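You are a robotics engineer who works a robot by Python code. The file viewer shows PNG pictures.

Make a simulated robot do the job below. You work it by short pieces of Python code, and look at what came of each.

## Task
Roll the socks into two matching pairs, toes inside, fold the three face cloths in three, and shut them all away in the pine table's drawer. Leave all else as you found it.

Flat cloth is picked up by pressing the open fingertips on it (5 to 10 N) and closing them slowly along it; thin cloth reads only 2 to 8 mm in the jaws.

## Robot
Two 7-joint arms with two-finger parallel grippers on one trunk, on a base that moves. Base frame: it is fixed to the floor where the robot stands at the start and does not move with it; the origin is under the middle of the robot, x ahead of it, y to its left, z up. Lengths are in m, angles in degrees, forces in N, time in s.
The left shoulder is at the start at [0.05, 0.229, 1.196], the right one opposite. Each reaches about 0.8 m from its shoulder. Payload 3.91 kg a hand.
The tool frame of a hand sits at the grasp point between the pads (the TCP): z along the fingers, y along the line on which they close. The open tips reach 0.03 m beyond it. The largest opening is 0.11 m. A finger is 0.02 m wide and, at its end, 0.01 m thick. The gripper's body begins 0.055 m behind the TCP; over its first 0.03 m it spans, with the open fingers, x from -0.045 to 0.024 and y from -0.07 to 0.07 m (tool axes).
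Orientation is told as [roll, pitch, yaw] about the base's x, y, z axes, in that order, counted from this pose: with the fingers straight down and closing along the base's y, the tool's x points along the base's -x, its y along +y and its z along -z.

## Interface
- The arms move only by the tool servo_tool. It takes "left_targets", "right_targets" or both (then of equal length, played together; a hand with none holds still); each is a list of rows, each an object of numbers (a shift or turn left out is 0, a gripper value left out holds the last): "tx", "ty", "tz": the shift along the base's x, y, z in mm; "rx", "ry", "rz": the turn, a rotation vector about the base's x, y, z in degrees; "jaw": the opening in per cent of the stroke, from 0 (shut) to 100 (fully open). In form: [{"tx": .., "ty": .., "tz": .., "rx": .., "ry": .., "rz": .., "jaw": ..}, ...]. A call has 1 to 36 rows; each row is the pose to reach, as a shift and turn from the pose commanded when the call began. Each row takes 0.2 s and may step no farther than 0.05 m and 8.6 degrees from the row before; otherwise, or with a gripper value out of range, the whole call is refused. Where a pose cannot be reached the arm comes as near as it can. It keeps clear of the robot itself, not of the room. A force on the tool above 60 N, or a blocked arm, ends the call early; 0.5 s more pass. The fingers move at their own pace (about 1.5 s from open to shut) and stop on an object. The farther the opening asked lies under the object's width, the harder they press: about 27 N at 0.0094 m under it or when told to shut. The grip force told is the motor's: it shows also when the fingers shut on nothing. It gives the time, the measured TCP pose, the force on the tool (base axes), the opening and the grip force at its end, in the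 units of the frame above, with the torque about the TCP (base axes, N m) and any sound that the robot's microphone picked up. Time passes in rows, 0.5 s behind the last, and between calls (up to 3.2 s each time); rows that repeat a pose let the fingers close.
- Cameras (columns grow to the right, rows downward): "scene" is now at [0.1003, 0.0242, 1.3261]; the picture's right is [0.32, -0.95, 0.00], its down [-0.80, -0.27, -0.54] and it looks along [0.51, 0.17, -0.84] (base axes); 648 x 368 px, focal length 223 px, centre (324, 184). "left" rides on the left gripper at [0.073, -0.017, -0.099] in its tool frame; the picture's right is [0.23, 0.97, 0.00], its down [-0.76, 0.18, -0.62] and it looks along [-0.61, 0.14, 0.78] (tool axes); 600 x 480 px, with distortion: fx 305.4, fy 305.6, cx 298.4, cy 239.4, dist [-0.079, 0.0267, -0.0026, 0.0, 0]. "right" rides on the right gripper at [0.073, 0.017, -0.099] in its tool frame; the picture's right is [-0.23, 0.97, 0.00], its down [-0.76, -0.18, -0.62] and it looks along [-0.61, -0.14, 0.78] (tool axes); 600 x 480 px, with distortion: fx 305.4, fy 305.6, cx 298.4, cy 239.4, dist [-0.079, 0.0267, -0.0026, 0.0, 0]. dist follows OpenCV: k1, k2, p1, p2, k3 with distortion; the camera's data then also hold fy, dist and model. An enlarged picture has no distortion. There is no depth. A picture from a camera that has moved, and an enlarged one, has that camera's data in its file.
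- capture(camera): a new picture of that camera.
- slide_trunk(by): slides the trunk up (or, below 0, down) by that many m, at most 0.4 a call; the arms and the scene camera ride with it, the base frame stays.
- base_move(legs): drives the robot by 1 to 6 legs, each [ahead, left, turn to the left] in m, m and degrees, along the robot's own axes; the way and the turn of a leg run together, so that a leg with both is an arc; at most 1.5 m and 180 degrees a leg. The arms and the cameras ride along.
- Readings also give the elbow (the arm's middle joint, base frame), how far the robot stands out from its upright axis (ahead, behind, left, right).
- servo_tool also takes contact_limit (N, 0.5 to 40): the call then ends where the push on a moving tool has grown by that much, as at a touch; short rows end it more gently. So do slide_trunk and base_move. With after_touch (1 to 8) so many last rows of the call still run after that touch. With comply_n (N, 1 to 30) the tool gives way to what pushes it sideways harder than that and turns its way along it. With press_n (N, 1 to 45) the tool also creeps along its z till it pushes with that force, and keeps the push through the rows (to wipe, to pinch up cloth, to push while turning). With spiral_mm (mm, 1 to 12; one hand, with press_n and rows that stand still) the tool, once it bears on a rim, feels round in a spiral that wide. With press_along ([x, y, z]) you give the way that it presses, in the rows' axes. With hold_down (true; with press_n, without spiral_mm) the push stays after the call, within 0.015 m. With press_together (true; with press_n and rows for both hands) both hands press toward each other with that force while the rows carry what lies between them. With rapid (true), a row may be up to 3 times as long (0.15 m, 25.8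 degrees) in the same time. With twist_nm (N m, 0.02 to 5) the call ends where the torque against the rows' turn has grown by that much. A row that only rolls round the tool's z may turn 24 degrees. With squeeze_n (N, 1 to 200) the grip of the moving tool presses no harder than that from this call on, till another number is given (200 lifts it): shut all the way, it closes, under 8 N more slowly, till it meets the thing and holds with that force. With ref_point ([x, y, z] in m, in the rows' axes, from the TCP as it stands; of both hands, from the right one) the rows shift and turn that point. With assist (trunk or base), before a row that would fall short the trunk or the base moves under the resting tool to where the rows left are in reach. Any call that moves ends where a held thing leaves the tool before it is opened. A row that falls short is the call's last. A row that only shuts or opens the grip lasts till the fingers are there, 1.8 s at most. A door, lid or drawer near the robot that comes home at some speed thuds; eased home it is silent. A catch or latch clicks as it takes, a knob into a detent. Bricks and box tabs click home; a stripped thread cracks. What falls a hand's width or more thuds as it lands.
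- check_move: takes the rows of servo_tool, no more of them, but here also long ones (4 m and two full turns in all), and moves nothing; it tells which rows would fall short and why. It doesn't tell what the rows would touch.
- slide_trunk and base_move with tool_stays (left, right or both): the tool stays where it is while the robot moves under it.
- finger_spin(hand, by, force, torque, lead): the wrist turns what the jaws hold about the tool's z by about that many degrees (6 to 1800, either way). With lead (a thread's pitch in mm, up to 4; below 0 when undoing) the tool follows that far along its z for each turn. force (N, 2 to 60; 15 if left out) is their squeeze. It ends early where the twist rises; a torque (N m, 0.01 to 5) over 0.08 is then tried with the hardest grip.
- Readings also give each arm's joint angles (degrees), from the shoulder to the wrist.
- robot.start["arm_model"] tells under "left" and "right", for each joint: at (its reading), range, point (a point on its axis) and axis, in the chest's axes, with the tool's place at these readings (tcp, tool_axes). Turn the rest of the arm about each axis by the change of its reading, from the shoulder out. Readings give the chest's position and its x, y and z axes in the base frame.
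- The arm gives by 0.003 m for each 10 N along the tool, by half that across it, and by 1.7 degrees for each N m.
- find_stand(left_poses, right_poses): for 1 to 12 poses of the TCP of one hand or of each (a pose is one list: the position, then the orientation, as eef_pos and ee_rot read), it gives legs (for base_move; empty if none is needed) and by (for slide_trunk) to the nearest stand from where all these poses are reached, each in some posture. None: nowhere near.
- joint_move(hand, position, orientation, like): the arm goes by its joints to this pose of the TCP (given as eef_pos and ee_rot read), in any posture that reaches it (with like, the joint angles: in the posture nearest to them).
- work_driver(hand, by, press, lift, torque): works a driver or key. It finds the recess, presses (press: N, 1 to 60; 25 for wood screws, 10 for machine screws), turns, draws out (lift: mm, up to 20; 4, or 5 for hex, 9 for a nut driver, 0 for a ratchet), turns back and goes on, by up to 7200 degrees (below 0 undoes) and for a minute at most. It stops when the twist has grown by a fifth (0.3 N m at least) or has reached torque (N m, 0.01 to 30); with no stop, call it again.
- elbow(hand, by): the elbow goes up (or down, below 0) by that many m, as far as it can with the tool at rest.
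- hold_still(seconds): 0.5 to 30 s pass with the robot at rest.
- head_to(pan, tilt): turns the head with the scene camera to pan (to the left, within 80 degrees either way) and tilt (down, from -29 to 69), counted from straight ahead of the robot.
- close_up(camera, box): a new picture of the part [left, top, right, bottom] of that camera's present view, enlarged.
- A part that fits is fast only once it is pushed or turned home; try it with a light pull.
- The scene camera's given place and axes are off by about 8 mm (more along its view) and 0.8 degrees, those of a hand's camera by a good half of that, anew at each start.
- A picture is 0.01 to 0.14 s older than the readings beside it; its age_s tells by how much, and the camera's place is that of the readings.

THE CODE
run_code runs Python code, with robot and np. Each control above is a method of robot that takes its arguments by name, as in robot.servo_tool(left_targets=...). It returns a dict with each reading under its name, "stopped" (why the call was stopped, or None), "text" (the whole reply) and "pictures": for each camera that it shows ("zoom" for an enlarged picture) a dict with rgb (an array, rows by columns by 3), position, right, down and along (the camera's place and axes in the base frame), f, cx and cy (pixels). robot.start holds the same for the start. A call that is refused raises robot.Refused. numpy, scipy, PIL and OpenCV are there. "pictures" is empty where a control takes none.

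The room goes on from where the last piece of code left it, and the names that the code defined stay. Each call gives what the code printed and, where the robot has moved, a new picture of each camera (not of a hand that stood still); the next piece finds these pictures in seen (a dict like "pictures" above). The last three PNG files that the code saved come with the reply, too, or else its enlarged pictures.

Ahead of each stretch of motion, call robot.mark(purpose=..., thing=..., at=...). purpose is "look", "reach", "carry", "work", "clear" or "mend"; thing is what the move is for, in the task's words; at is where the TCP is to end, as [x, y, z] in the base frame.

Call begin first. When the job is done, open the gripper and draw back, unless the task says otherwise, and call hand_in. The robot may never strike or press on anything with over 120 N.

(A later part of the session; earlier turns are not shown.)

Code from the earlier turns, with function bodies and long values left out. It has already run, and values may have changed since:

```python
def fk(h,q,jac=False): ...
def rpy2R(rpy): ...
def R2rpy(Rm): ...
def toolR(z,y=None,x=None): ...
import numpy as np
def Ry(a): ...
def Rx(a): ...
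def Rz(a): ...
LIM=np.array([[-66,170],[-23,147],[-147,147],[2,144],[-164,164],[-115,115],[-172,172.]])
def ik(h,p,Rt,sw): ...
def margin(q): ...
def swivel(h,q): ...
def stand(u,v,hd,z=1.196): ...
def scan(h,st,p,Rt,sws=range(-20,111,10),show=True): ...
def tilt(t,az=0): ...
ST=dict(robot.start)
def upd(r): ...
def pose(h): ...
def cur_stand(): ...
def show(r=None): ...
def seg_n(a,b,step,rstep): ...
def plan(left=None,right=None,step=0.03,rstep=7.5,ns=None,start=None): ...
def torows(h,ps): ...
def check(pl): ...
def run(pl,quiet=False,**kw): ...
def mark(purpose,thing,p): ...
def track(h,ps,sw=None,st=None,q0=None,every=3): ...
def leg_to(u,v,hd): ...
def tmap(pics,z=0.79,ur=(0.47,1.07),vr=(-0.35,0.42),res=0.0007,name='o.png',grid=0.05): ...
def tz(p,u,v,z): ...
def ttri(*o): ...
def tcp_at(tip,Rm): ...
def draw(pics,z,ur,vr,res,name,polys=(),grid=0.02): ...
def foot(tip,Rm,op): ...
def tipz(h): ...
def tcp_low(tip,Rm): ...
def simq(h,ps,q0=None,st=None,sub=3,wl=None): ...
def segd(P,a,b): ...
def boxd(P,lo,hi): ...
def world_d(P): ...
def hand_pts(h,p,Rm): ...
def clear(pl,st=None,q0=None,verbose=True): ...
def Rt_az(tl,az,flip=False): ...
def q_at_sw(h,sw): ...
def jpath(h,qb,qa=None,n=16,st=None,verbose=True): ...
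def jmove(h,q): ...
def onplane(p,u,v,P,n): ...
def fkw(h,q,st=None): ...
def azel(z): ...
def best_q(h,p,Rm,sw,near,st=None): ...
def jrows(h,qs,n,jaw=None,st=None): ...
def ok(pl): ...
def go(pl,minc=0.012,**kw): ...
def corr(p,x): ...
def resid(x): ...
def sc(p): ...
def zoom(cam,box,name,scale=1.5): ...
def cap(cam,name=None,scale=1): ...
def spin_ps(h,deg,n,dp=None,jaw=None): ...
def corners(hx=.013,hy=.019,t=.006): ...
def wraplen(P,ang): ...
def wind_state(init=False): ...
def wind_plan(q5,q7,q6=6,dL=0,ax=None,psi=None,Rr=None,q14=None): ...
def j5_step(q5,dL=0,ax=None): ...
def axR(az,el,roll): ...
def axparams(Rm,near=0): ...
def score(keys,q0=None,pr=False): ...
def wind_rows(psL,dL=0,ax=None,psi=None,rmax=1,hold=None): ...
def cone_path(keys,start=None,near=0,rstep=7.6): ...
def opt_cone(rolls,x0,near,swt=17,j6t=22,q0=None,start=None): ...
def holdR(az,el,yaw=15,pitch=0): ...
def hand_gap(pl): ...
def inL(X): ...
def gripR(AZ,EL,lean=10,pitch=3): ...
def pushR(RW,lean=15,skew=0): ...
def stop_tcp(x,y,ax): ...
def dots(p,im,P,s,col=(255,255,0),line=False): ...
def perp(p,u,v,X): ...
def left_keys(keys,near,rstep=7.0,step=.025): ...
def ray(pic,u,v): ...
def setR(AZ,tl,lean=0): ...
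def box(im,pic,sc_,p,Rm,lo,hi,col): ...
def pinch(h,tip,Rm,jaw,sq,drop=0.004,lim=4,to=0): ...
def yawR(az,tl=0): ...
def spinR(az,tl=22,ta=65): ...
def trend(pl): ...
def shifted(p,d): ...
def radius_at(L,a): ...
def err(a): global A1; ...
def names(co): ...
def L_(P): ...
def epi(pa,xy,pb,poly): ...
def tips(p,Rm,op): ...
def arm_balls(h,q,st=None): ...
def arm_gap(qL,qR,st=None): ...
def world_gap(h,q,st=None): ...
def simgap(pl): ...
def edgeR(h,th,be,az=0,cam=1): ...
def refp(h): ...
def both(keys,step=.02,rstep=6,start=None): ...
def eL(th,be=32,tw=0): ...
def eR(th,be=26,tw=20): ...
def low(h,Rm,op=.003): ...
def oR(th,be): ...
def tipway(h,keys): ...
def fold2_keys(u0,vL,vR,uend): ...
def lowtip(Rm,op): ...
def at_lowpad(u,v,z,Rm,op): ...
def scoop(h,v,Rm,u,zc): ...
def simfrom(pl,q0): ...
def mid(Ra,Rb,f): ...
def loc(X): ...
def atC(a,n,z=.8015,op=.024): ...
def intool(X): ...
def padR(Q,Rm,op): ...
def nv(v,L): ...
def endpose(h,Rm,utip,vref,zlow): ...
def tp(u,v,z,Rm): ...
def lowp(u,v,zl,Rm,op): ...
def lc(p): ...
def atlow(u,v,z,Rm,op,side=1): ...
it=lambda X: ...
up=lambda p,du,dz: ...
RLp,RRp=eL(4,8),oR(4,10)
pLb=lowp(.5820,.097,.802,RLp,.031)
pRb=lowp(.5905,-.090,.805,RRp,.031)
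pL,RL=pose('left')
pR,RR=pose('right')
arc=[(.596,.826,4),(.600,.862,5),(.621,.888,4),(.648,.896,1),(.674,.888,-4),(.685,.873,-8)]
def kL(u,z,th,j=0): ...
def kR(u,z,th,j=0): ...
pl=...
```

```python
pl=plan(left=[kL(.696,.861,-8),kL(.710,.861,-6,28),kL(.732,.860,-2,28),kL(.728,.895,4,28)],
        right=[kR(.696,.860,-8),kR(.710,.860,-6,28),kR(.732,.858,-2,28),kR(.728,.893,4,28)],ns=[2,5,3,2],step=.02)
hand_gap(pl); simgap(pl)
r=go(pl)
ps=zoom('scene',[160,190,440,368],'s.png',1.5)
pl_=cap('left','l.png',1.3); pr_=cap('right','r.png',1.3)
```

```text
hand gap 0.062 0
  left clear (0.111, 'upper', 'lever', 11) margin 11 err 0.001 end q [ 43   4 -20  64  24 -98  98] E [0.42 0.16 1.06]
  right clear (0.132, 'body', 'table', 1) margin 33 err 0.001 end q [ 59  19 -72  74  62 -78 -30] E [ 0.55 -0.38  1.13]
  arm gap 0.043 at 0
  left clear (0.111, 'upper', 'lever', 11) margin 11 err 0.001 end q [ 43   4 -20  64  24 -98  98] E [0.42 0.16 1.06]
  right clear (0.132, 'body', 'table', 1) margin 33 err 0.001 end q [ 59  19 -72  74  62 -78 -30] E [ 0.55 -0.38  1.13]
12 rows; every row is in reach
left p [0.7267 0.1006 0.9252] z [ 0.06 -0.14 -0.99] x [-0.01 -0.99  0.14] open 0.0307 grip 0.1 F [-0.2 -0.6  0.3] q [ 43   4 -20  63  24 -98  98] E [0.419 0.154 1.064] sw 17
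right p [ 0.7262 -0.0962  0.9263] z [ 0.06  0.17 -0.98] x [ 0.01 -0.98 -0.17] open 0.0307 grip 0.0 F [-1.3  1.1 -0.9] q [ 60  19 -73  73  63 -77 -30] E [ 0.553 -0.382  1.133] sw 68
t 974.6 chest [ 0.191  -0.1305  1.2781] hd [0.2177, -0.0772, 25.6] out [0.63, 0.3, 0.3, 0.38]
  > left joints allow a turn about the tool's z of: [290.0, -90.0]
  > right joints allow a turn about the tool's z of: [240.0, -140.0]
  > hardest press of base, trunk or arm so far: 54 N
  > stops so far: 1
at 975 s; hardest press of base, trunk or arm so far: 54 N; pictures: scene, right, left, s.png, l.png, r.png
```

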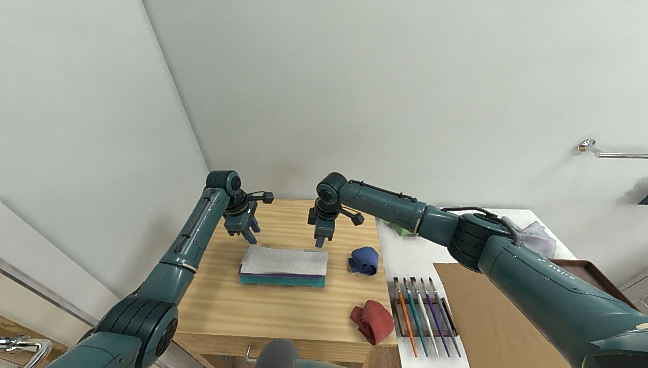

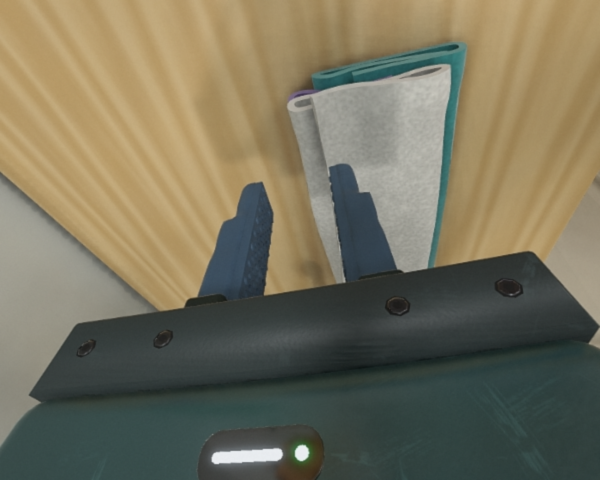

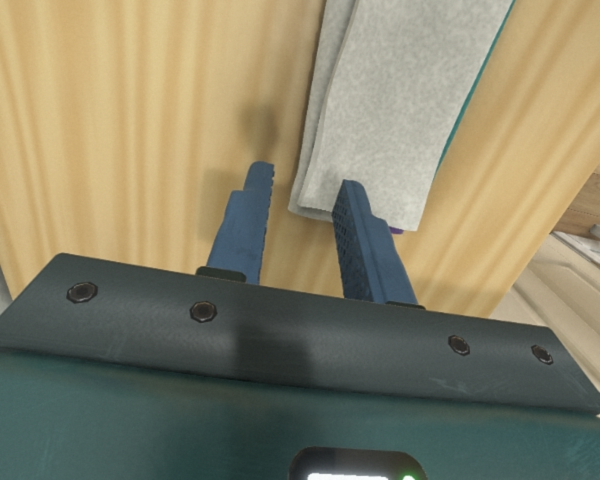

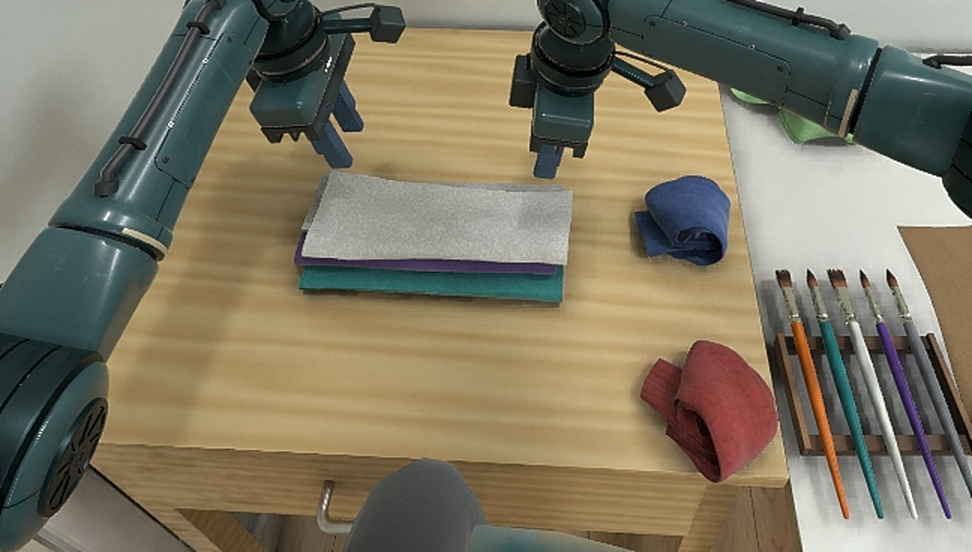

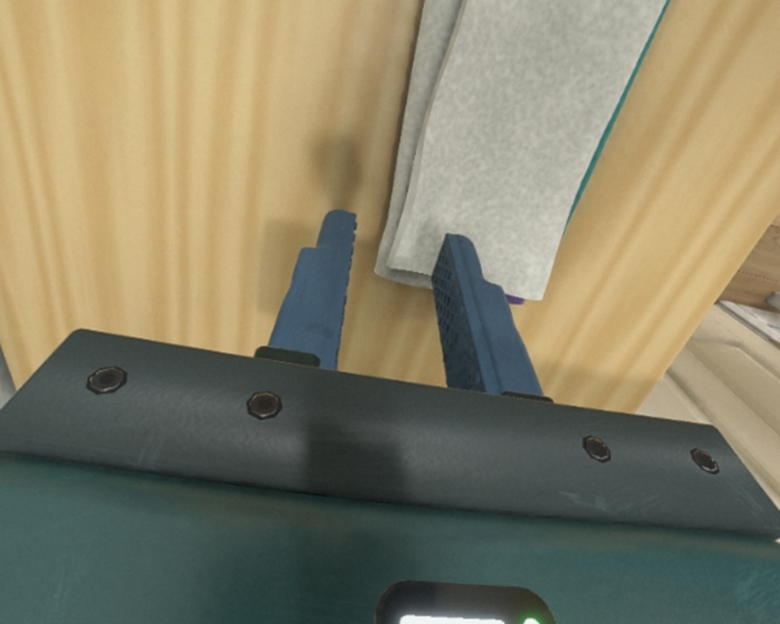

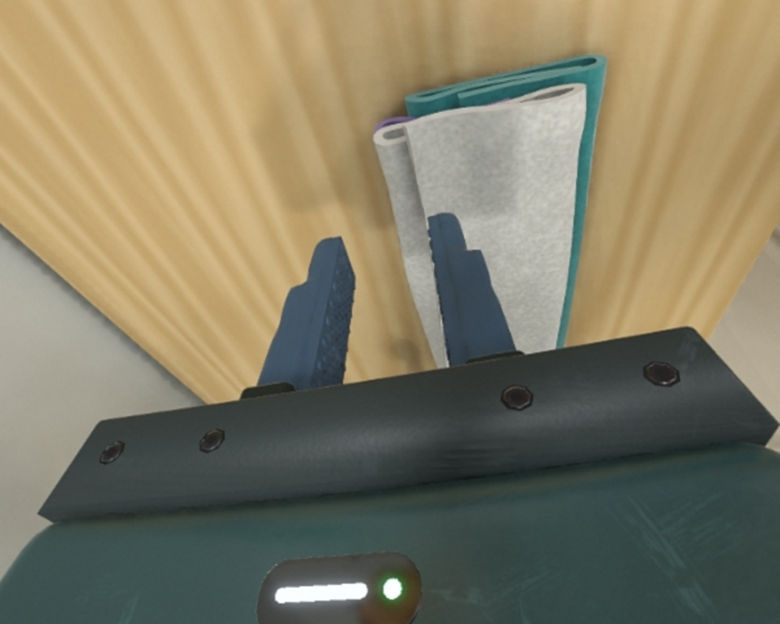

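```python
print('teal near',[np.round(tz(ps,x/1.5,y/1.5,.803),3) for x,y in [(301,290),(430,296),(560,303)]])
print('purple near',[np.round(tz(ps,x/1.5,y/1.5,.828),3) for x,y in [(296,263),(430,271),(554,274)]])
print('grey near',[np.round(tz(ps,x/1.5,y/1.5,.845),3) for x,y in [(304,258),(430,260),(569,263)]])
print('grey far',[np.round(tz(ps,x/1.5,y/1.5,.855),3) for x,y in [(332,171),(430,182),(572,191)]])
print('R side',[np.round(onplane(pr_,x/1.3,y/1.3,(0,-.116,0),(0,1,0)),4) for x,y in [(605,58),(408,98),(585,87),(375,137),(408,122)]])
print({k:v for k,v in robot.start.items() if 'out' in k or 'stand' in k})
RLs,RRs=eL(14,14),oR(14,18)
def sL(u,z,j=8): return (lowp(u,.095,z,RLs,.009),RLs,j)
def sR(u,z,j=8): return (lowp(u,-.080,z+.004,RRs,.009),RRs,j)
pl=plan(left=[sL(.69,.875),sL(.685,.845),sL(.53,.835)],right=[sR(.69,.875),sR(.685,.845),sR(.53,.835)],step=.02)
hand_gap(pl); simgap(pl)
print(lowtip(RLs,.009)+sL(.685,.845)[0],lowtip(RRs,.009)+sR(.685,.845)[0])
```

```text
teal near [array([0.624, 0.137, 0.803]), array([0.623, 0.013, 0.803]), array([ 0.622, -0.111,  0.803])]
purple near [array([0.637, 0.141, 0.828]), array([0.635, 0.012, 0.828]), array([ 0.637, -0.105,  0.828])]
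grey near [array([0.633, 0.128, 0.845]), array([0.636, 0.011, 0.845]), array([ 0.639, -0.118,  0.845])]
grey far [array([0.722, 0.127, 0.855]), array([0.714, 0.024, 0.855]), array([ 0.709, -0.119,  0.855])]
R side [array([ 0.6301, -0.116 ,  0.8219]), array([ 0.7148, -0.116 ,  0.8201]), array([ 0.6457, -0.116 ,  0.8462]), array([ 0.7288, -0.116 ,  0.8528]), array([ 0.7151, -0.116 ,  0.8454])]
{'stands out': [0.47, 0.3, 0.46, 0.41]}
hand gap 0.069 0
  left clear (0.085, 'upper', 'lever', 8) margin 18 err 0.001 end q [ -3  16 -12 114  28 -91  99] E [0.19 0.19 0.98]
  right clear (0.102, 'body', 'table', 10) margin 29 err 0.001 end q [ 38  29 -83 115  27 -73   2] E [ 0.48 -0.45  1.06]
  arm gap 0.051 at 0
[0.6715 0.1047 0.845 ] [ 0.6717 -0.0895  0.849 ]
at 975 s; hardest press of base, trunk or arm so far: 54 N; pictures: none, as the robot has not moved
```

```python
mark('reach','stack of face cloths',sL(.689,.842)[0])
pl=plan(left=[sL(.695,.872),sL(.689,.842)],right=[sR(.695,.872),sR(.689,.842)],step=.02,ns=[None,3])
r=go(pl,quiet=True)
mark('carry','stack of face cloths',sL(.53,.835)[0])
pL,RL=pose('left'); pR,RR=pose('right')
d=np.array([-.05,0,0])
r=run(plan(left=[(pL,RL,8),(pL+d,RL,8)],right=[(pR,RR,8),(pR+d,RR,8)],ns=[5,5]),press_n=2.5,press_along=[0,0,-1])
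print(tipz('left'),tipz('right'))
ps=zoom('scene',[160,190,440,368],'s.png',1.5)
pl_=cap('left','l.png',1.3); pr_=cap('right','r.png',1.3)
```

```text
left clear (0.091, 'upper', 'lever', 2) margin 18 err 0.001 end q [ 25   8 -16  80  27 -88  94] E [0.34 0.17 1.01]
  right clear (0.106, 'body', 'table', 5) margin 41 err 0.001 end q [ 50  25 -76  88  47 -63 -20] E [ 0.52 -0.42  1.1 ]
6 rows; every row is in reach
left p [0.6311 0.1027 0.8683] z [ 0.24 -0.24 -0.94] x [-0.06 -0.97  0.23] open 0.009 grip 0.1 F [ 0.5 -1.   1.2] q [ 16  12 -16  92  28 -89  97] E [0.292 0.179 0.99 ] sw 18
right p [ 0.6317 -0.0887  0.87  ] z [ 0.23  0.31 -0.92] x [ 0.07 -0.95 -0.3 ] open 0.0089 grip 0.1 F [-0.1  1.7  1.1] q [ 46  27 -77  97  40 -65 -12] E [ 0.505 -0.434  1.081] sw 65
t 979.9 chest [ 0.191  -0.1305  1.2769] hd [0.2177, -0.0772, 25.6] out [0.52, 0.3, 0.35, 0.42]
  > left joints allow a turn about the tool's z of: [300.0, -70.0]
  > right joints allow a turn about the tool's z of: [200.0, -210.0]
  > hardest press of base, trunk or arm so far: 54 N
  > stops so far: 1
0.8341899047151561 0.8357990318194082
at 980 s; hardest press of base, trunk or arm so far: 54 N; pictures: scene, right, left, s.png, l.png, r.png
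```

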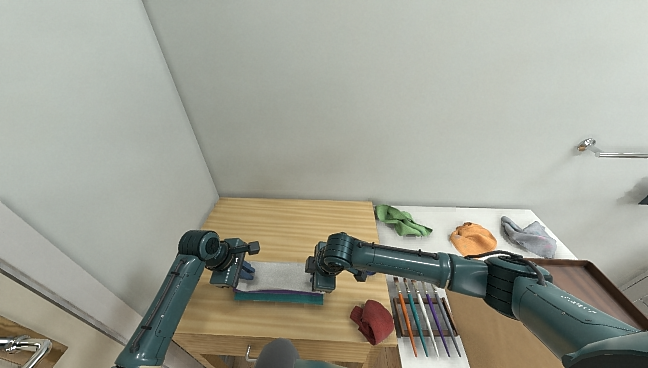

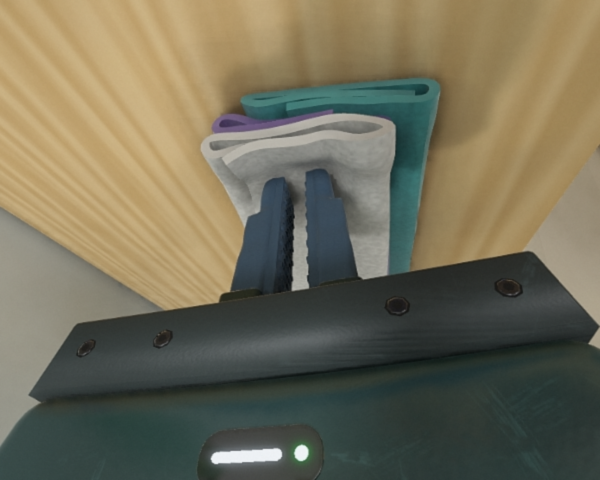

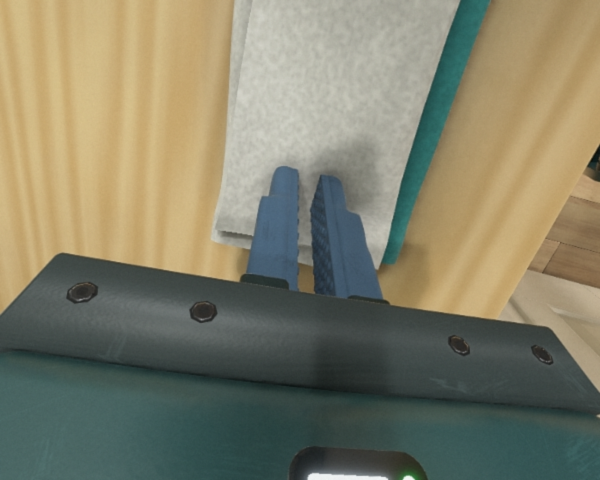

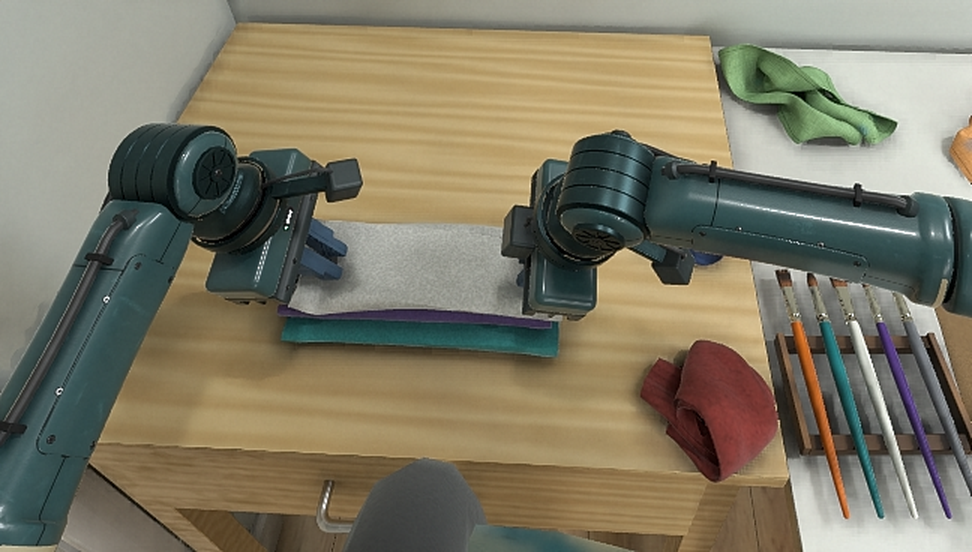

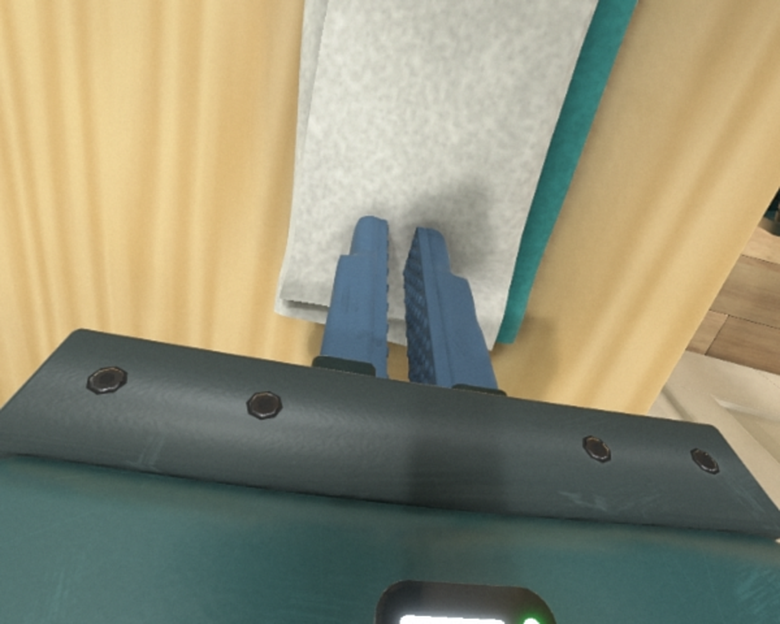

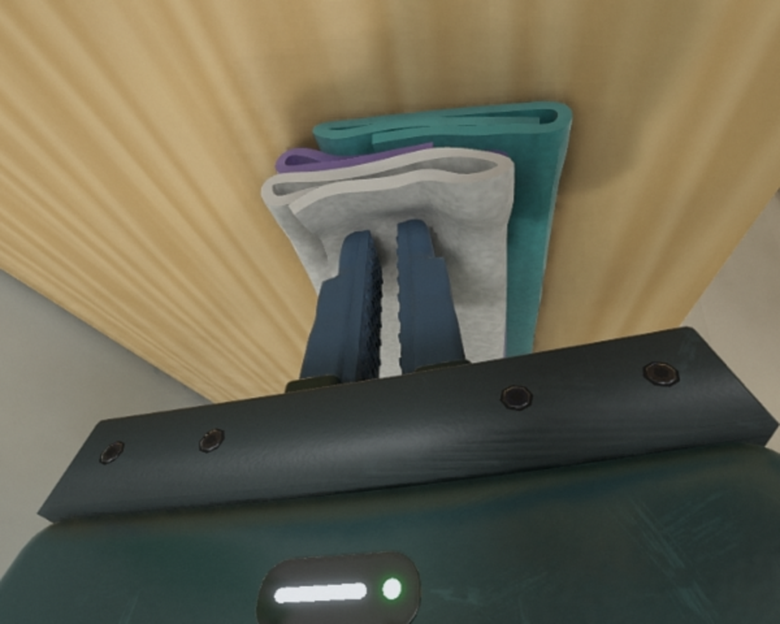

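```python
tn=[tz(ps,x/1.5,y/1.5,.803) for x,y in [(282,341),(430,348),(558,357)]]
te=[tz(ps,x/1.5,y/1.5,.801) for x,y in [(130,444),(330,456),(600,471)]]
print(np.round(tn,3),np.round(te,3))
du=np.mean([t[0] for t in te])-.026-np.mean([t[0] for t in tn]); print(du)
pL,RL=pose('left'); pR,RR=pose('right')
d=np.array([du,0,0])
pl=plan(left=[(pL+d,RL,8)],right=[(pR+d,RR,8)],step=.012)
simgap(pl)
r=run(pl,press_n=2.5,press_along=[0,0,-1])
print(tipz('left'),tipz('right'))
ps=zoom('scene',[160,190,440,368],'s.png',1.5)
pl_=cap('left','l.png',1.3); pr_=cap('right','r.png',1.3)
```

```text
[[ 0.576  0.138  0.803]
 [ 0.576  0.004  0.803]
 [ 0.573 -0.111  0.803]] [[ 0.491  0.234  0.801]
 [ 0.49   0.069  0.801]
 [ 0.489 -0.148  0.801]]
-0.11071585619491958
  left clear (0.081, 'upper', 'lever', 2) margin 24 err 0.000 end q [ -4  18 -13 115  28 -90 100] E [0.19 0.19 0.98]
  right clear (0.095, 'body', 'table', 0) margin 30 err 0.000 end q [ 37  29 -82 114  26 -74   2] E [ 0.47 -0.45  1.06]
  arm gap 0.065 at 0
left p [0.5204 0.1025 0.8655] z [ 0.24 -0.23 -0.94] x [-0.05 -0.97  0.23] open 0.009 grip 0.0 F [ 0.4 -1.2  2.1] q [ -4  17 -13 115  28 -90  99] E [0.185 0.189 0.979] sw 21
right p [ 0.5213 -0.0893  0.8679] z [ 0.23  0.3  -0.92] x [ 0.07 -0.95 -0.3 ] open 0.0089 grip 0.0 F [-0.1  1.6  1.9] q [ 37  29 -82 114  26 -74   1] E [ 0.471 -0.448  1.054] sw 57
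t 982.4 chest [ 0.1909 -0.1305  1.2769] hd [0.2177, -0.0772, 25.6] out [0.42, 0.3, 0.38, 0.42]
  > left joints allow a turn about the tool's z of: [350.0, -60.0]
  > right joints allow a turn about the tool's z of: [150.0, -240.0]
  > hardest press of base, trunk or arm so far: 54 N
  > stops so far: 1
0.8313938178898784 0.8336987722161404
at 983 s; hardest press of base, trunk or arm so far: 54 N; pictures: scene, right, left, s.png, l.png, r.png
```

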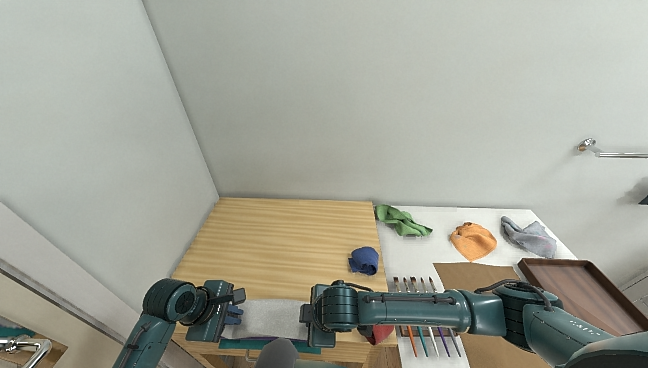

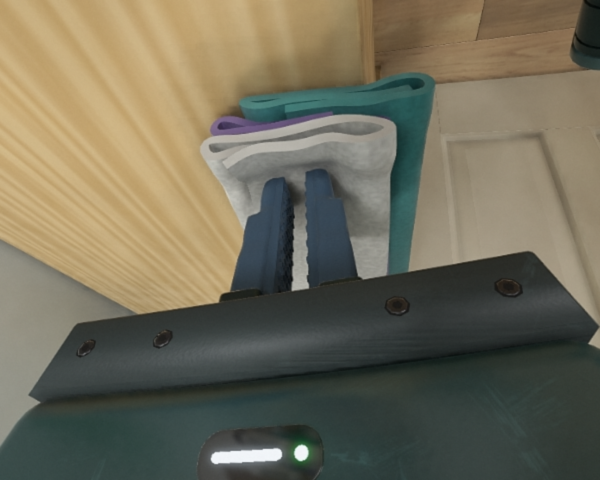

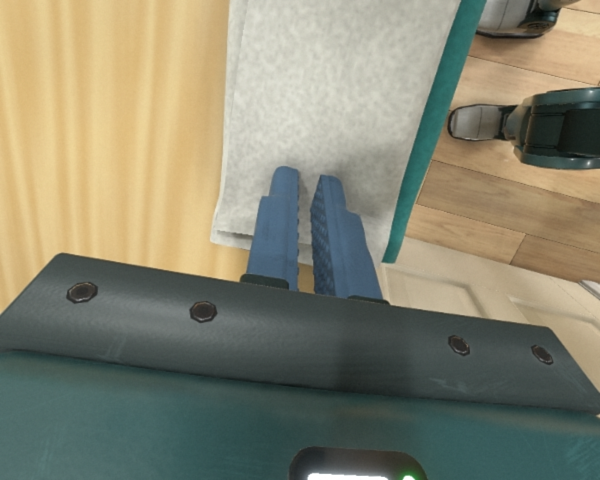

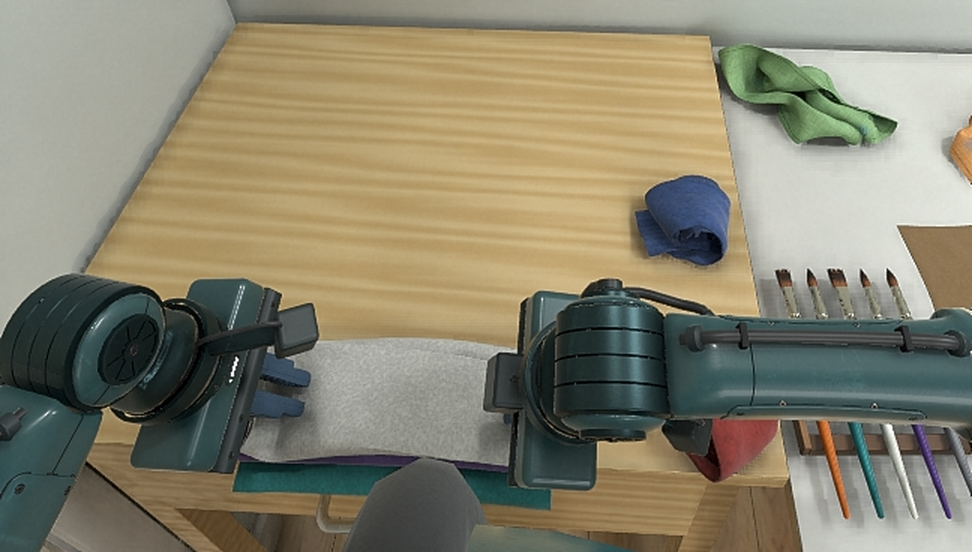

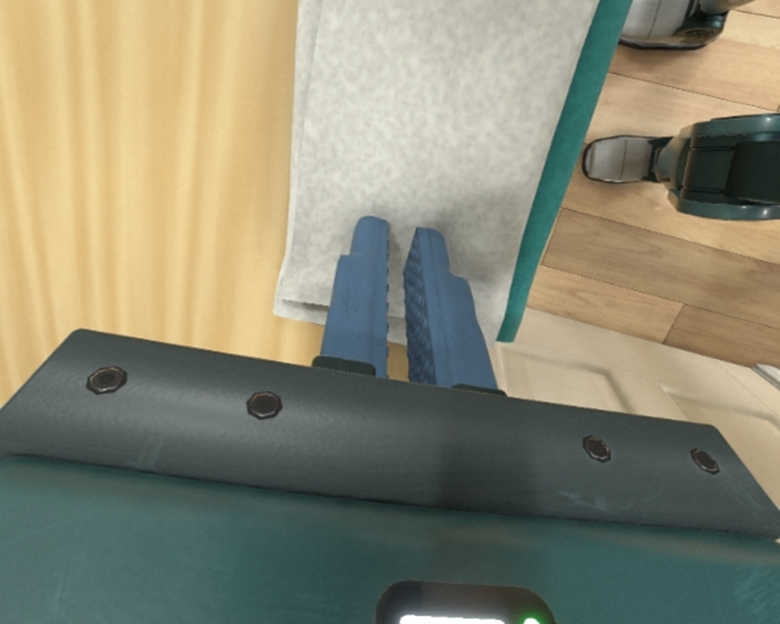

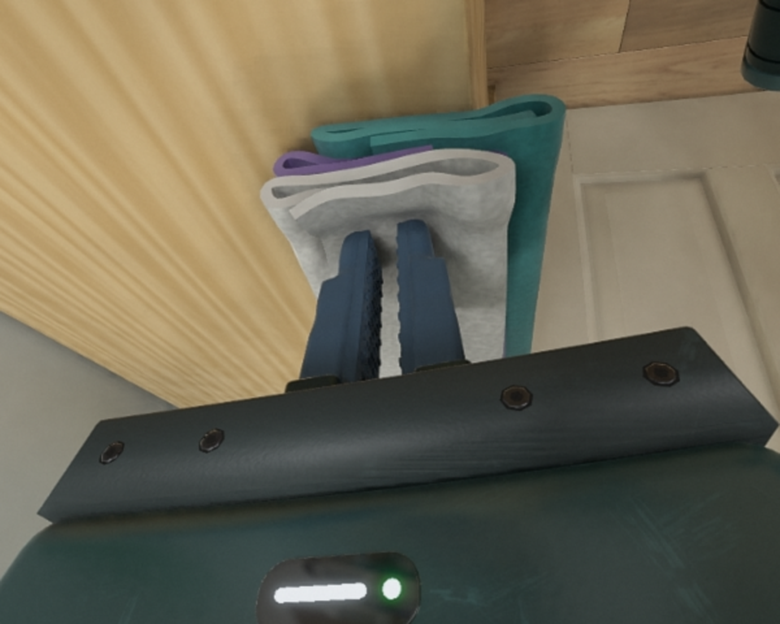

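```python
l0=cap('left'); r0=cap('right')
pL,RL=pose('left'); pR,RR=pose('right')
mark('clear','stack of face cloths',pL+np.array([0,0,.075]))
pl=plan(left=[(pL+np.array([0,0,.03]),RL,8),(pL+np.array([0.0,0,.075]),eL(28,14),20)],right=[(pR+np.array([0,0,.03]),RR,8),(pR+np.array([0,0,.075]),oR(28,18),20)],step=.02)
simgap(pl)
r=go(pl)
l1=cap('left','l.png',1.3); r1=cap('right','r.png',1.3)
ps=zoom('scene',[160,190,440,368],'s.png',1.5)
```

```text
left clear (0.088, 'fore', 'lever', 2) margin 14 err 0.001 end q [ -8  19  -9 130  28 -87  99] E [0.16 0.19 0.98]
  right clear (0.121, 'body', 'table', 0) margin 17 err 0.001 end q [ 40  28 -84 127  14 -87   6] E [ 0.48 -0.44  1.06]
  arm gap 0.065 at 1
  left clear (0.088, 'fore', 'lever', 2) margin 14 err 0.001 end q [ -8  19  -9 130  28 -87  99] E [0.16 0.19 0.98]
  right clear (0.121, 'body', 'table', 0) margin 17 err 0.001 end q [ 40  28 -84 127  14 -87   6] E [ 0.48 -0.44  1.06]
5 rows; every row is in reach
left p [0.5204 0.103  0.9399] z [ 0.45 -0.24 -0.86] x [-0.12 -0.97  0.21] open 0.0221 grip 0.2 F [-0.2 -1.1 -0.6] q [ -8  18  -9 130  28 -88  99] E [0.162 0.193 0.982] sw 21
right p [ 0.5211 -0.0895  0.9428] z [ 0.45  0.32 -0.84] x [ 0.15 -0.95 -0.28] open 0.0222 grip 0.1 F [-1.4  1.1 -1.2] q [ 40  28 -83 127  13 -86   5] E [ 0.483 -0.444  1.062] sw 56
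t 984.0 chest [ 0.191  -0.1305  1.2768] hd [0.2177, -0.0772, 25.6] out [0.4, 0.3, 0.38, 0.42]
  > left joints allow a turn about the tool's z of: [360.0, -60.0]
  > right joints allow a turn about the tool's z of: [130.0, -250.0]
  > hardest press of base, trunk or arm so far: 54 N
  > stops so far: 1
at 984 s; hardest press of base, trunk or arm so far: 54 N; pictures: scene, right, left, l.png, r.png, s.png
```

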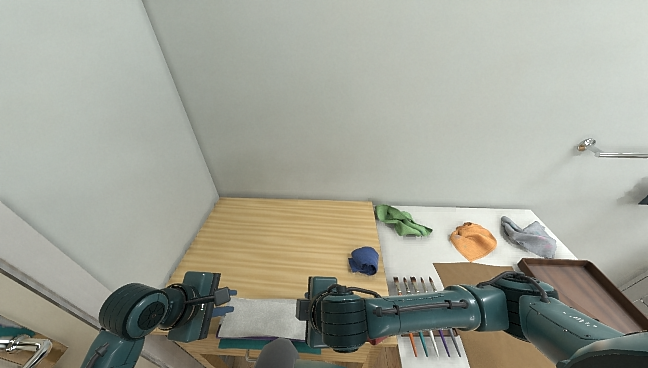

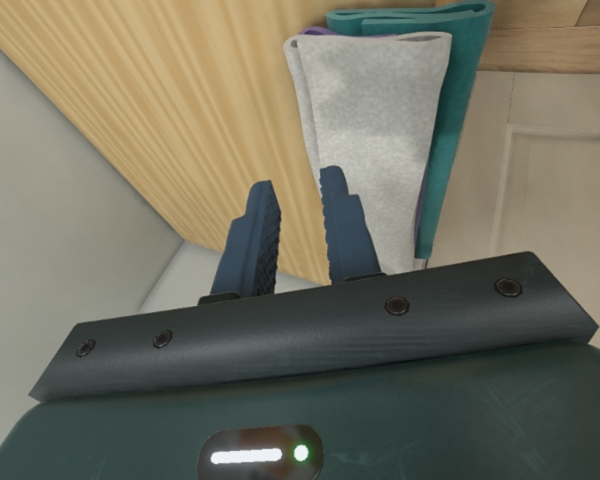

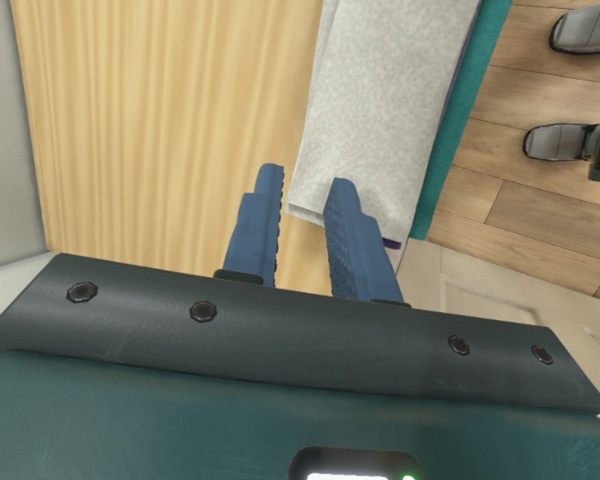

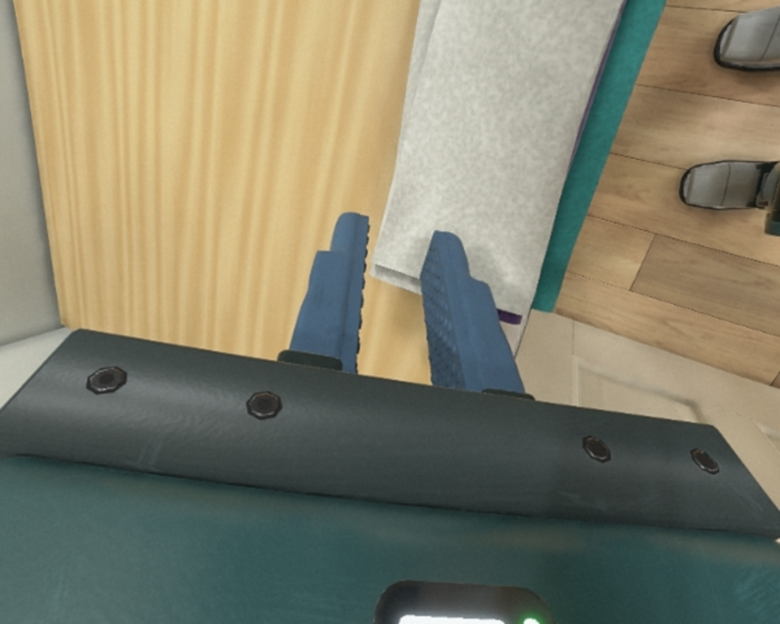

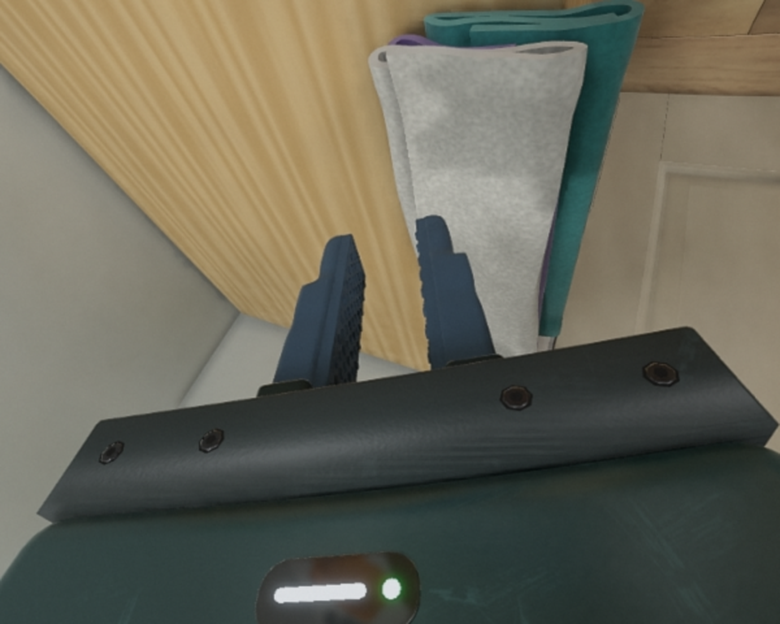

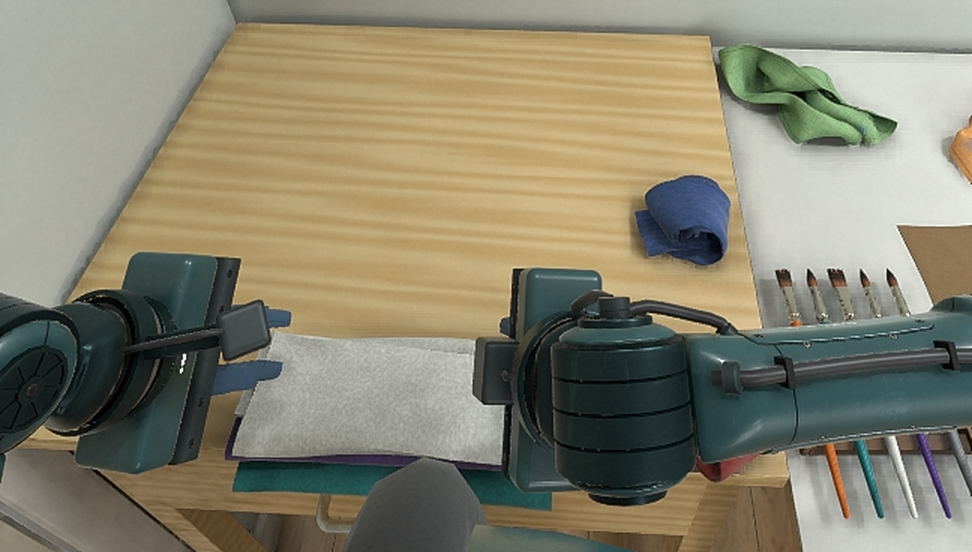

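```python
print('knee', [np.round(onplane(lc(l0),x/1.3,y/1.3,(0,v,0),(0,1,0)),3) for x,y in [(668,165)] for v in (0.0,-.02,-.04)])
print('foot', np.round(tz(lc(l0),583/1.3,158/1.3,.02),3), np.round(tz(lc(l1),680/1.3,187/1.3,.02),3), np.round(tz(lc(l1),714/1.3,50/1.3,.02),3))
mark('look','floor behind the robot',pose('left')[0])
r=upd(robot.head_to(pan=80,tilt=52))
p=cap('scene','s.png',1.8)
```

```text
knee [array([0.225, 0.   , 0.32 ]), array([ 0.118, -0.02 ,  0.074]), array([ 0.012, -0.04 , -0.171])]
foot [0.269 0.006 0.02 ] [0.267 0.011 0.02 ] [ 0.317 -0.238  0.02 ]
at 986 s; hardest press of base, trunk or arm so far: 54 N; pictures: scene, s.png
```

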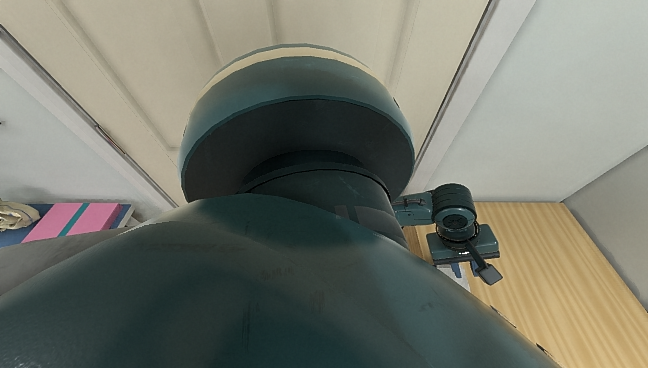

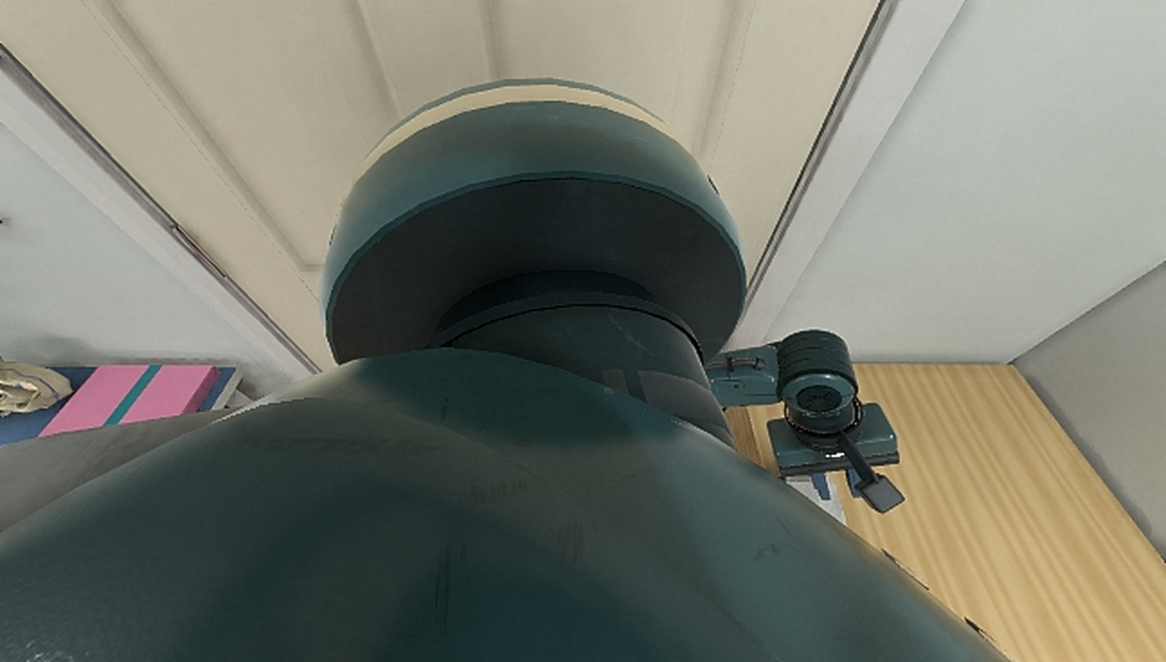

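```python
for nm,(x,y) in {'bench corner':(237,368),'hinge':(200,250),'frame low':(300,372),'box':(215,366)}.items():
    print(nm,[np.round(onplane(p,x/1.8,y/1.8,(0,v,0),(0,1,0)),2) for v in (.385,.33)])
for x,y in [(215,410),(40,436),(0,445)]:
    print([np.round(tz(p,x/1.8,y/1.8,z),2) for z in (.2,.45,.6)])
```

```text
bench corner [array([-0.5 ,  0.38,  0.72]), array([-0.41,  0.33,  0.81])]
hinge [array([-0.33,  0.38,  1.04]), array([-0.26,  0.33,  1.09])]
frame low [array([-0.38,  0.38,  0.71]), array([-0.3 ,  0.33,  0.8 ])]
box [array([-0.54,  0.38,  0.73]), array([-0.44,  0.33,  0.82])]
[array([-1.01,  0.54,  0.2 ]), array([-0.76,  0.42,  0.45]), array([-0.61,  0.35,  0.6 ])]
[array([-1.52,  0.45,  0.2 ]), array([-1.17,  0.35,  0.45]), array([-0.95,  0.29,  0.6 ])]
[array([-1.62,  0.42,  0.2 ]), array([-1.25,  0.32,  0.45]), array([-1.02,  0.26,  0.6 ])]
at 986 s; hardest press of base, trunk or arm so far: 54 N; pictures: none, as the robot has not moved
```

```python
print(LIM)
c0,Rc0=cur_stand()
def stand(u,v,z,hd): return np.array([u,v,z]),Rz(np.radians(hd))
def ride(st):
    c,Rc=st; out={}
    for h in ('left','right'):
        p,Rm=pose(h); out[h]=(c+Rc@Rc0.T@(p-c0),Rc@Rc0.T@Rm)
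    return out
S2=stand(-.02,-.125,1.17,3)
s2=ride(S2); print({h:np.round(v[0],3) for h,v in s2.items()})
for be in (15,25):
    Rh=eL(72,be); H=np.array([.466,.04,.715])
    pl=plan(left=[(H-.09*Rh[:,2],Rh,40),(H,Rh,40),(H+np.array([-.27,0,0]),Rh,0)],start=s2)
    w,o=clear(pl,S2)
    for x in o['left'][::3]+[o['left'][-1]]: print('   ',np.round(x[0]).astype(int),'E',np.round(x[1],2),'W',np.round(x[2],2))
```

```text
[[ -66.  170.]
 [ -23.  147.]
 [-147.  147.]
 [   2.  144.]
 [-164.  164.]
 [-115.  115.]
 [-172.  172.]]
{'left': array([0.335, 0.067, 0.833]), 'right': array([ 0.313, -0.125,  0.835])}
  left clear (0.047, 'body', 'table', 8) margin 16 err 0.001 end q [-48  17 -17 106  18  18  77] E [-0.2   0.18  0.96]
    [-13  18  -9 128  25 -75  96] E [-0.03  0.2   0.88] W [0.24 0.12 0.97]
    [-22  15 -10 116  21 -34  86] E [-0.08  0.18  0.88] W [0.21 0.12 0.87]
    [-15  14 -16  96  23  -5  81] E [-0.04  0.17  0.87] W [0.24 0.1  0.79]
    [ -9  11 -18  88  22  -3  80] E [-0.01  0.16  0.87] W [0.26 0.09 0.77]
    [-25  13 -17  99  21   1  79] E [-0.1   0.16  0.89] W [0.17 0.09 0.77]
    [-39  15 -17 105  19  10  78] E [-0.16  0.17  0.93] W [0.08 0.09 0.77]
    [-48  17 -17 106  18  18  77] E [-0.2   0.18  0.96] W [0.02 0.09 0.77]
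  left clear (0.028, 'upper', 'wall', 17) margin 16 err 0.002 end q [-36  40 -37 105  52  27  59] E [-0.12  0.29  0.96]
    [-13  18  -7 128  28 -75  94] E [-0.03  0.2   0.88] W [0.25 0.13 0.97]
    [-20  21  -9 114  39 -34  75] E [-0.07  0.21  0.89] W [0.23 0.15 0.87]
    [ -4  34 -35  92  60   5  65] E [0.01 0.27 0.91] W [0.25 0.15 0.79]
    [  1  29 -39  85  59   6  65] E [0.03 0.25 0.89] W [0.27 0.12 0.77]
    [-15  32 -34  97  58  10  60] E [-0.05  0.26  0.91] W [0.18 0.12 0.77]
    [-29  37 -35 104  55  19  59] E [-0.1   0.28  0.94] W [0.09 0.12 0.77]
    [-36  40 -37 105  52  27  59] E [-0.12  0.29  0.96] W [0.03 0.12 0.77]
at 986 s; hardest press of base, trunk or arm so far: 54 N; pictures: none, as the robot has not moved
```

```python
mark('reach','drawer handle',np.array([.466,.055,.715]))
r=upd(robot.head_to(pan=3,tilt=48))
leg=leg_to(-.02,-.125,3); print(leg)
r=upd(robot.base_move(legs=[leg])); show(r)
print(cur_stand(), ST['robot x, y, heading'])
ps=zoom('scene',[160,100,440,300],'s.png',1.5)
```

```text
[-0.20656703186954867, 0.031639703912462035, -6.900000000000002]
left p [0.3392 0.0707 0.9403] z [ 0.42 -0.3  -0.86] x [-0.23 -0.95  0.21] open 0.0221 grip 0.1 F [-0.4 -1.1 -0.3] q [ -8  18  -9 130  28 -88  99] E [-0.004  0.202  0.982] sw 21
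right p [ 0.3176 -0.121   0.9422] z [ 0.48  0.26 -0.84] x [ 0.04 -0.96 -0.28] open 0.0222 grip 0.1 F [-1.4  1.  -1.1] q [ 40  28 -83 127  14 -86   5] E [ 0.237 -0.469  1.062] sw 56
t 989.8 chest [-0.0154 -0.1223  1.2772] hd [0.0144, -0.1198, 19.2] out [0.4, 0.3, 0.38, 0.42]
  > hardest press of base, trunk or arm so far: 54 N
  > stops so far: 1
(array([-0.0154, -0.1223,  1.2772]), array([[ 0.9985, -0.0559, -0.0005],
       [ 0.0559,  0.9985,  0.    ],
       [ 0.0005, -0.0001,  1.    ]])) [0.0144, -0.1198, 19.2]
at 990 s; hardest press of base, trunk or arm so far: 54 N; pictures: scene, right, left, s.png
```

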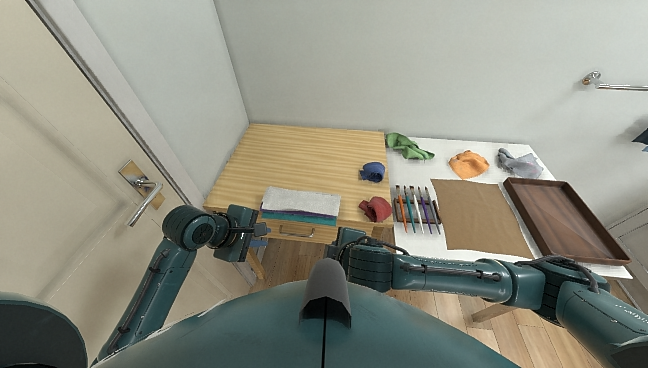

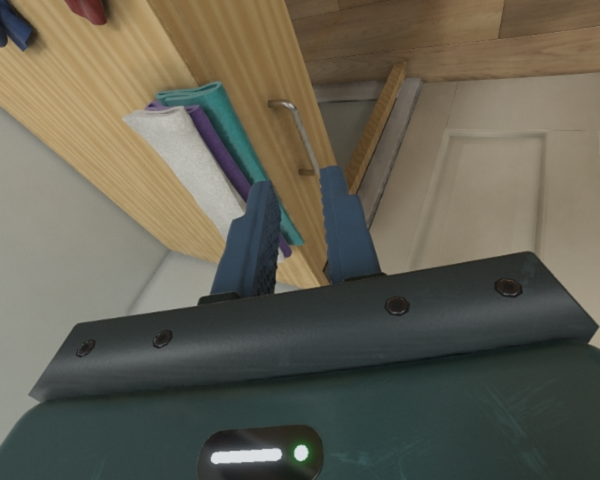

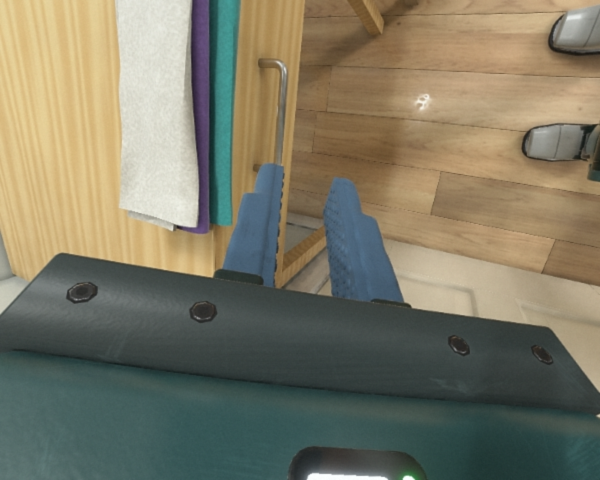

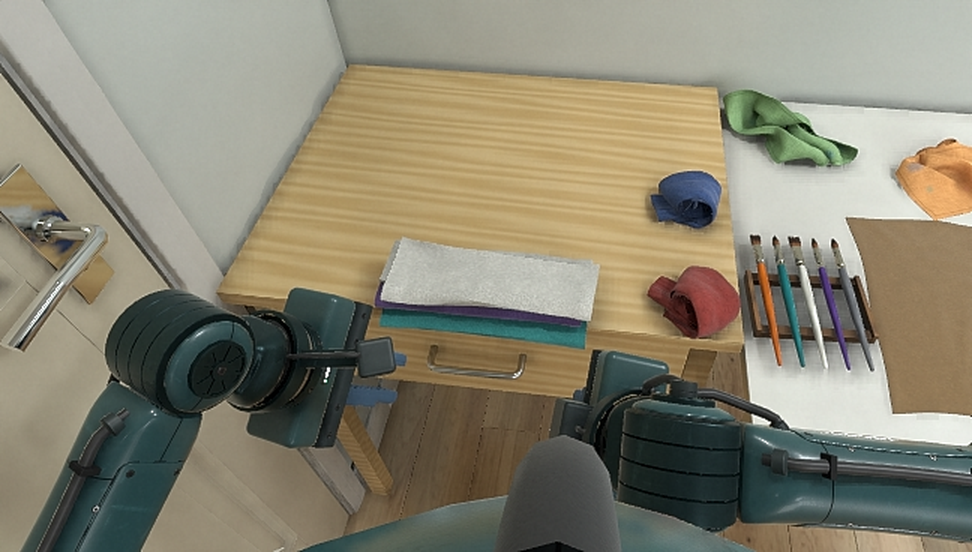

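```python
zl=zoom('left',[200,30,360,200],'l.png',1.3)
zr=zoom('right',[220,70,360,200],'r.png',1.3)
zs=zoom('scene',[250,180,350,250],'s.png',1.3)
print(zl['rgb'].shape,zr['rgb'].shape,zs['rgb'].shape)
```

```text
(479, 600, 3) (479, 600, 3) (368, 648, 3)
at 990 s; hardest press of base, trunk or arm so far: 54 N; pictures: l.png, r.png, s.png
```

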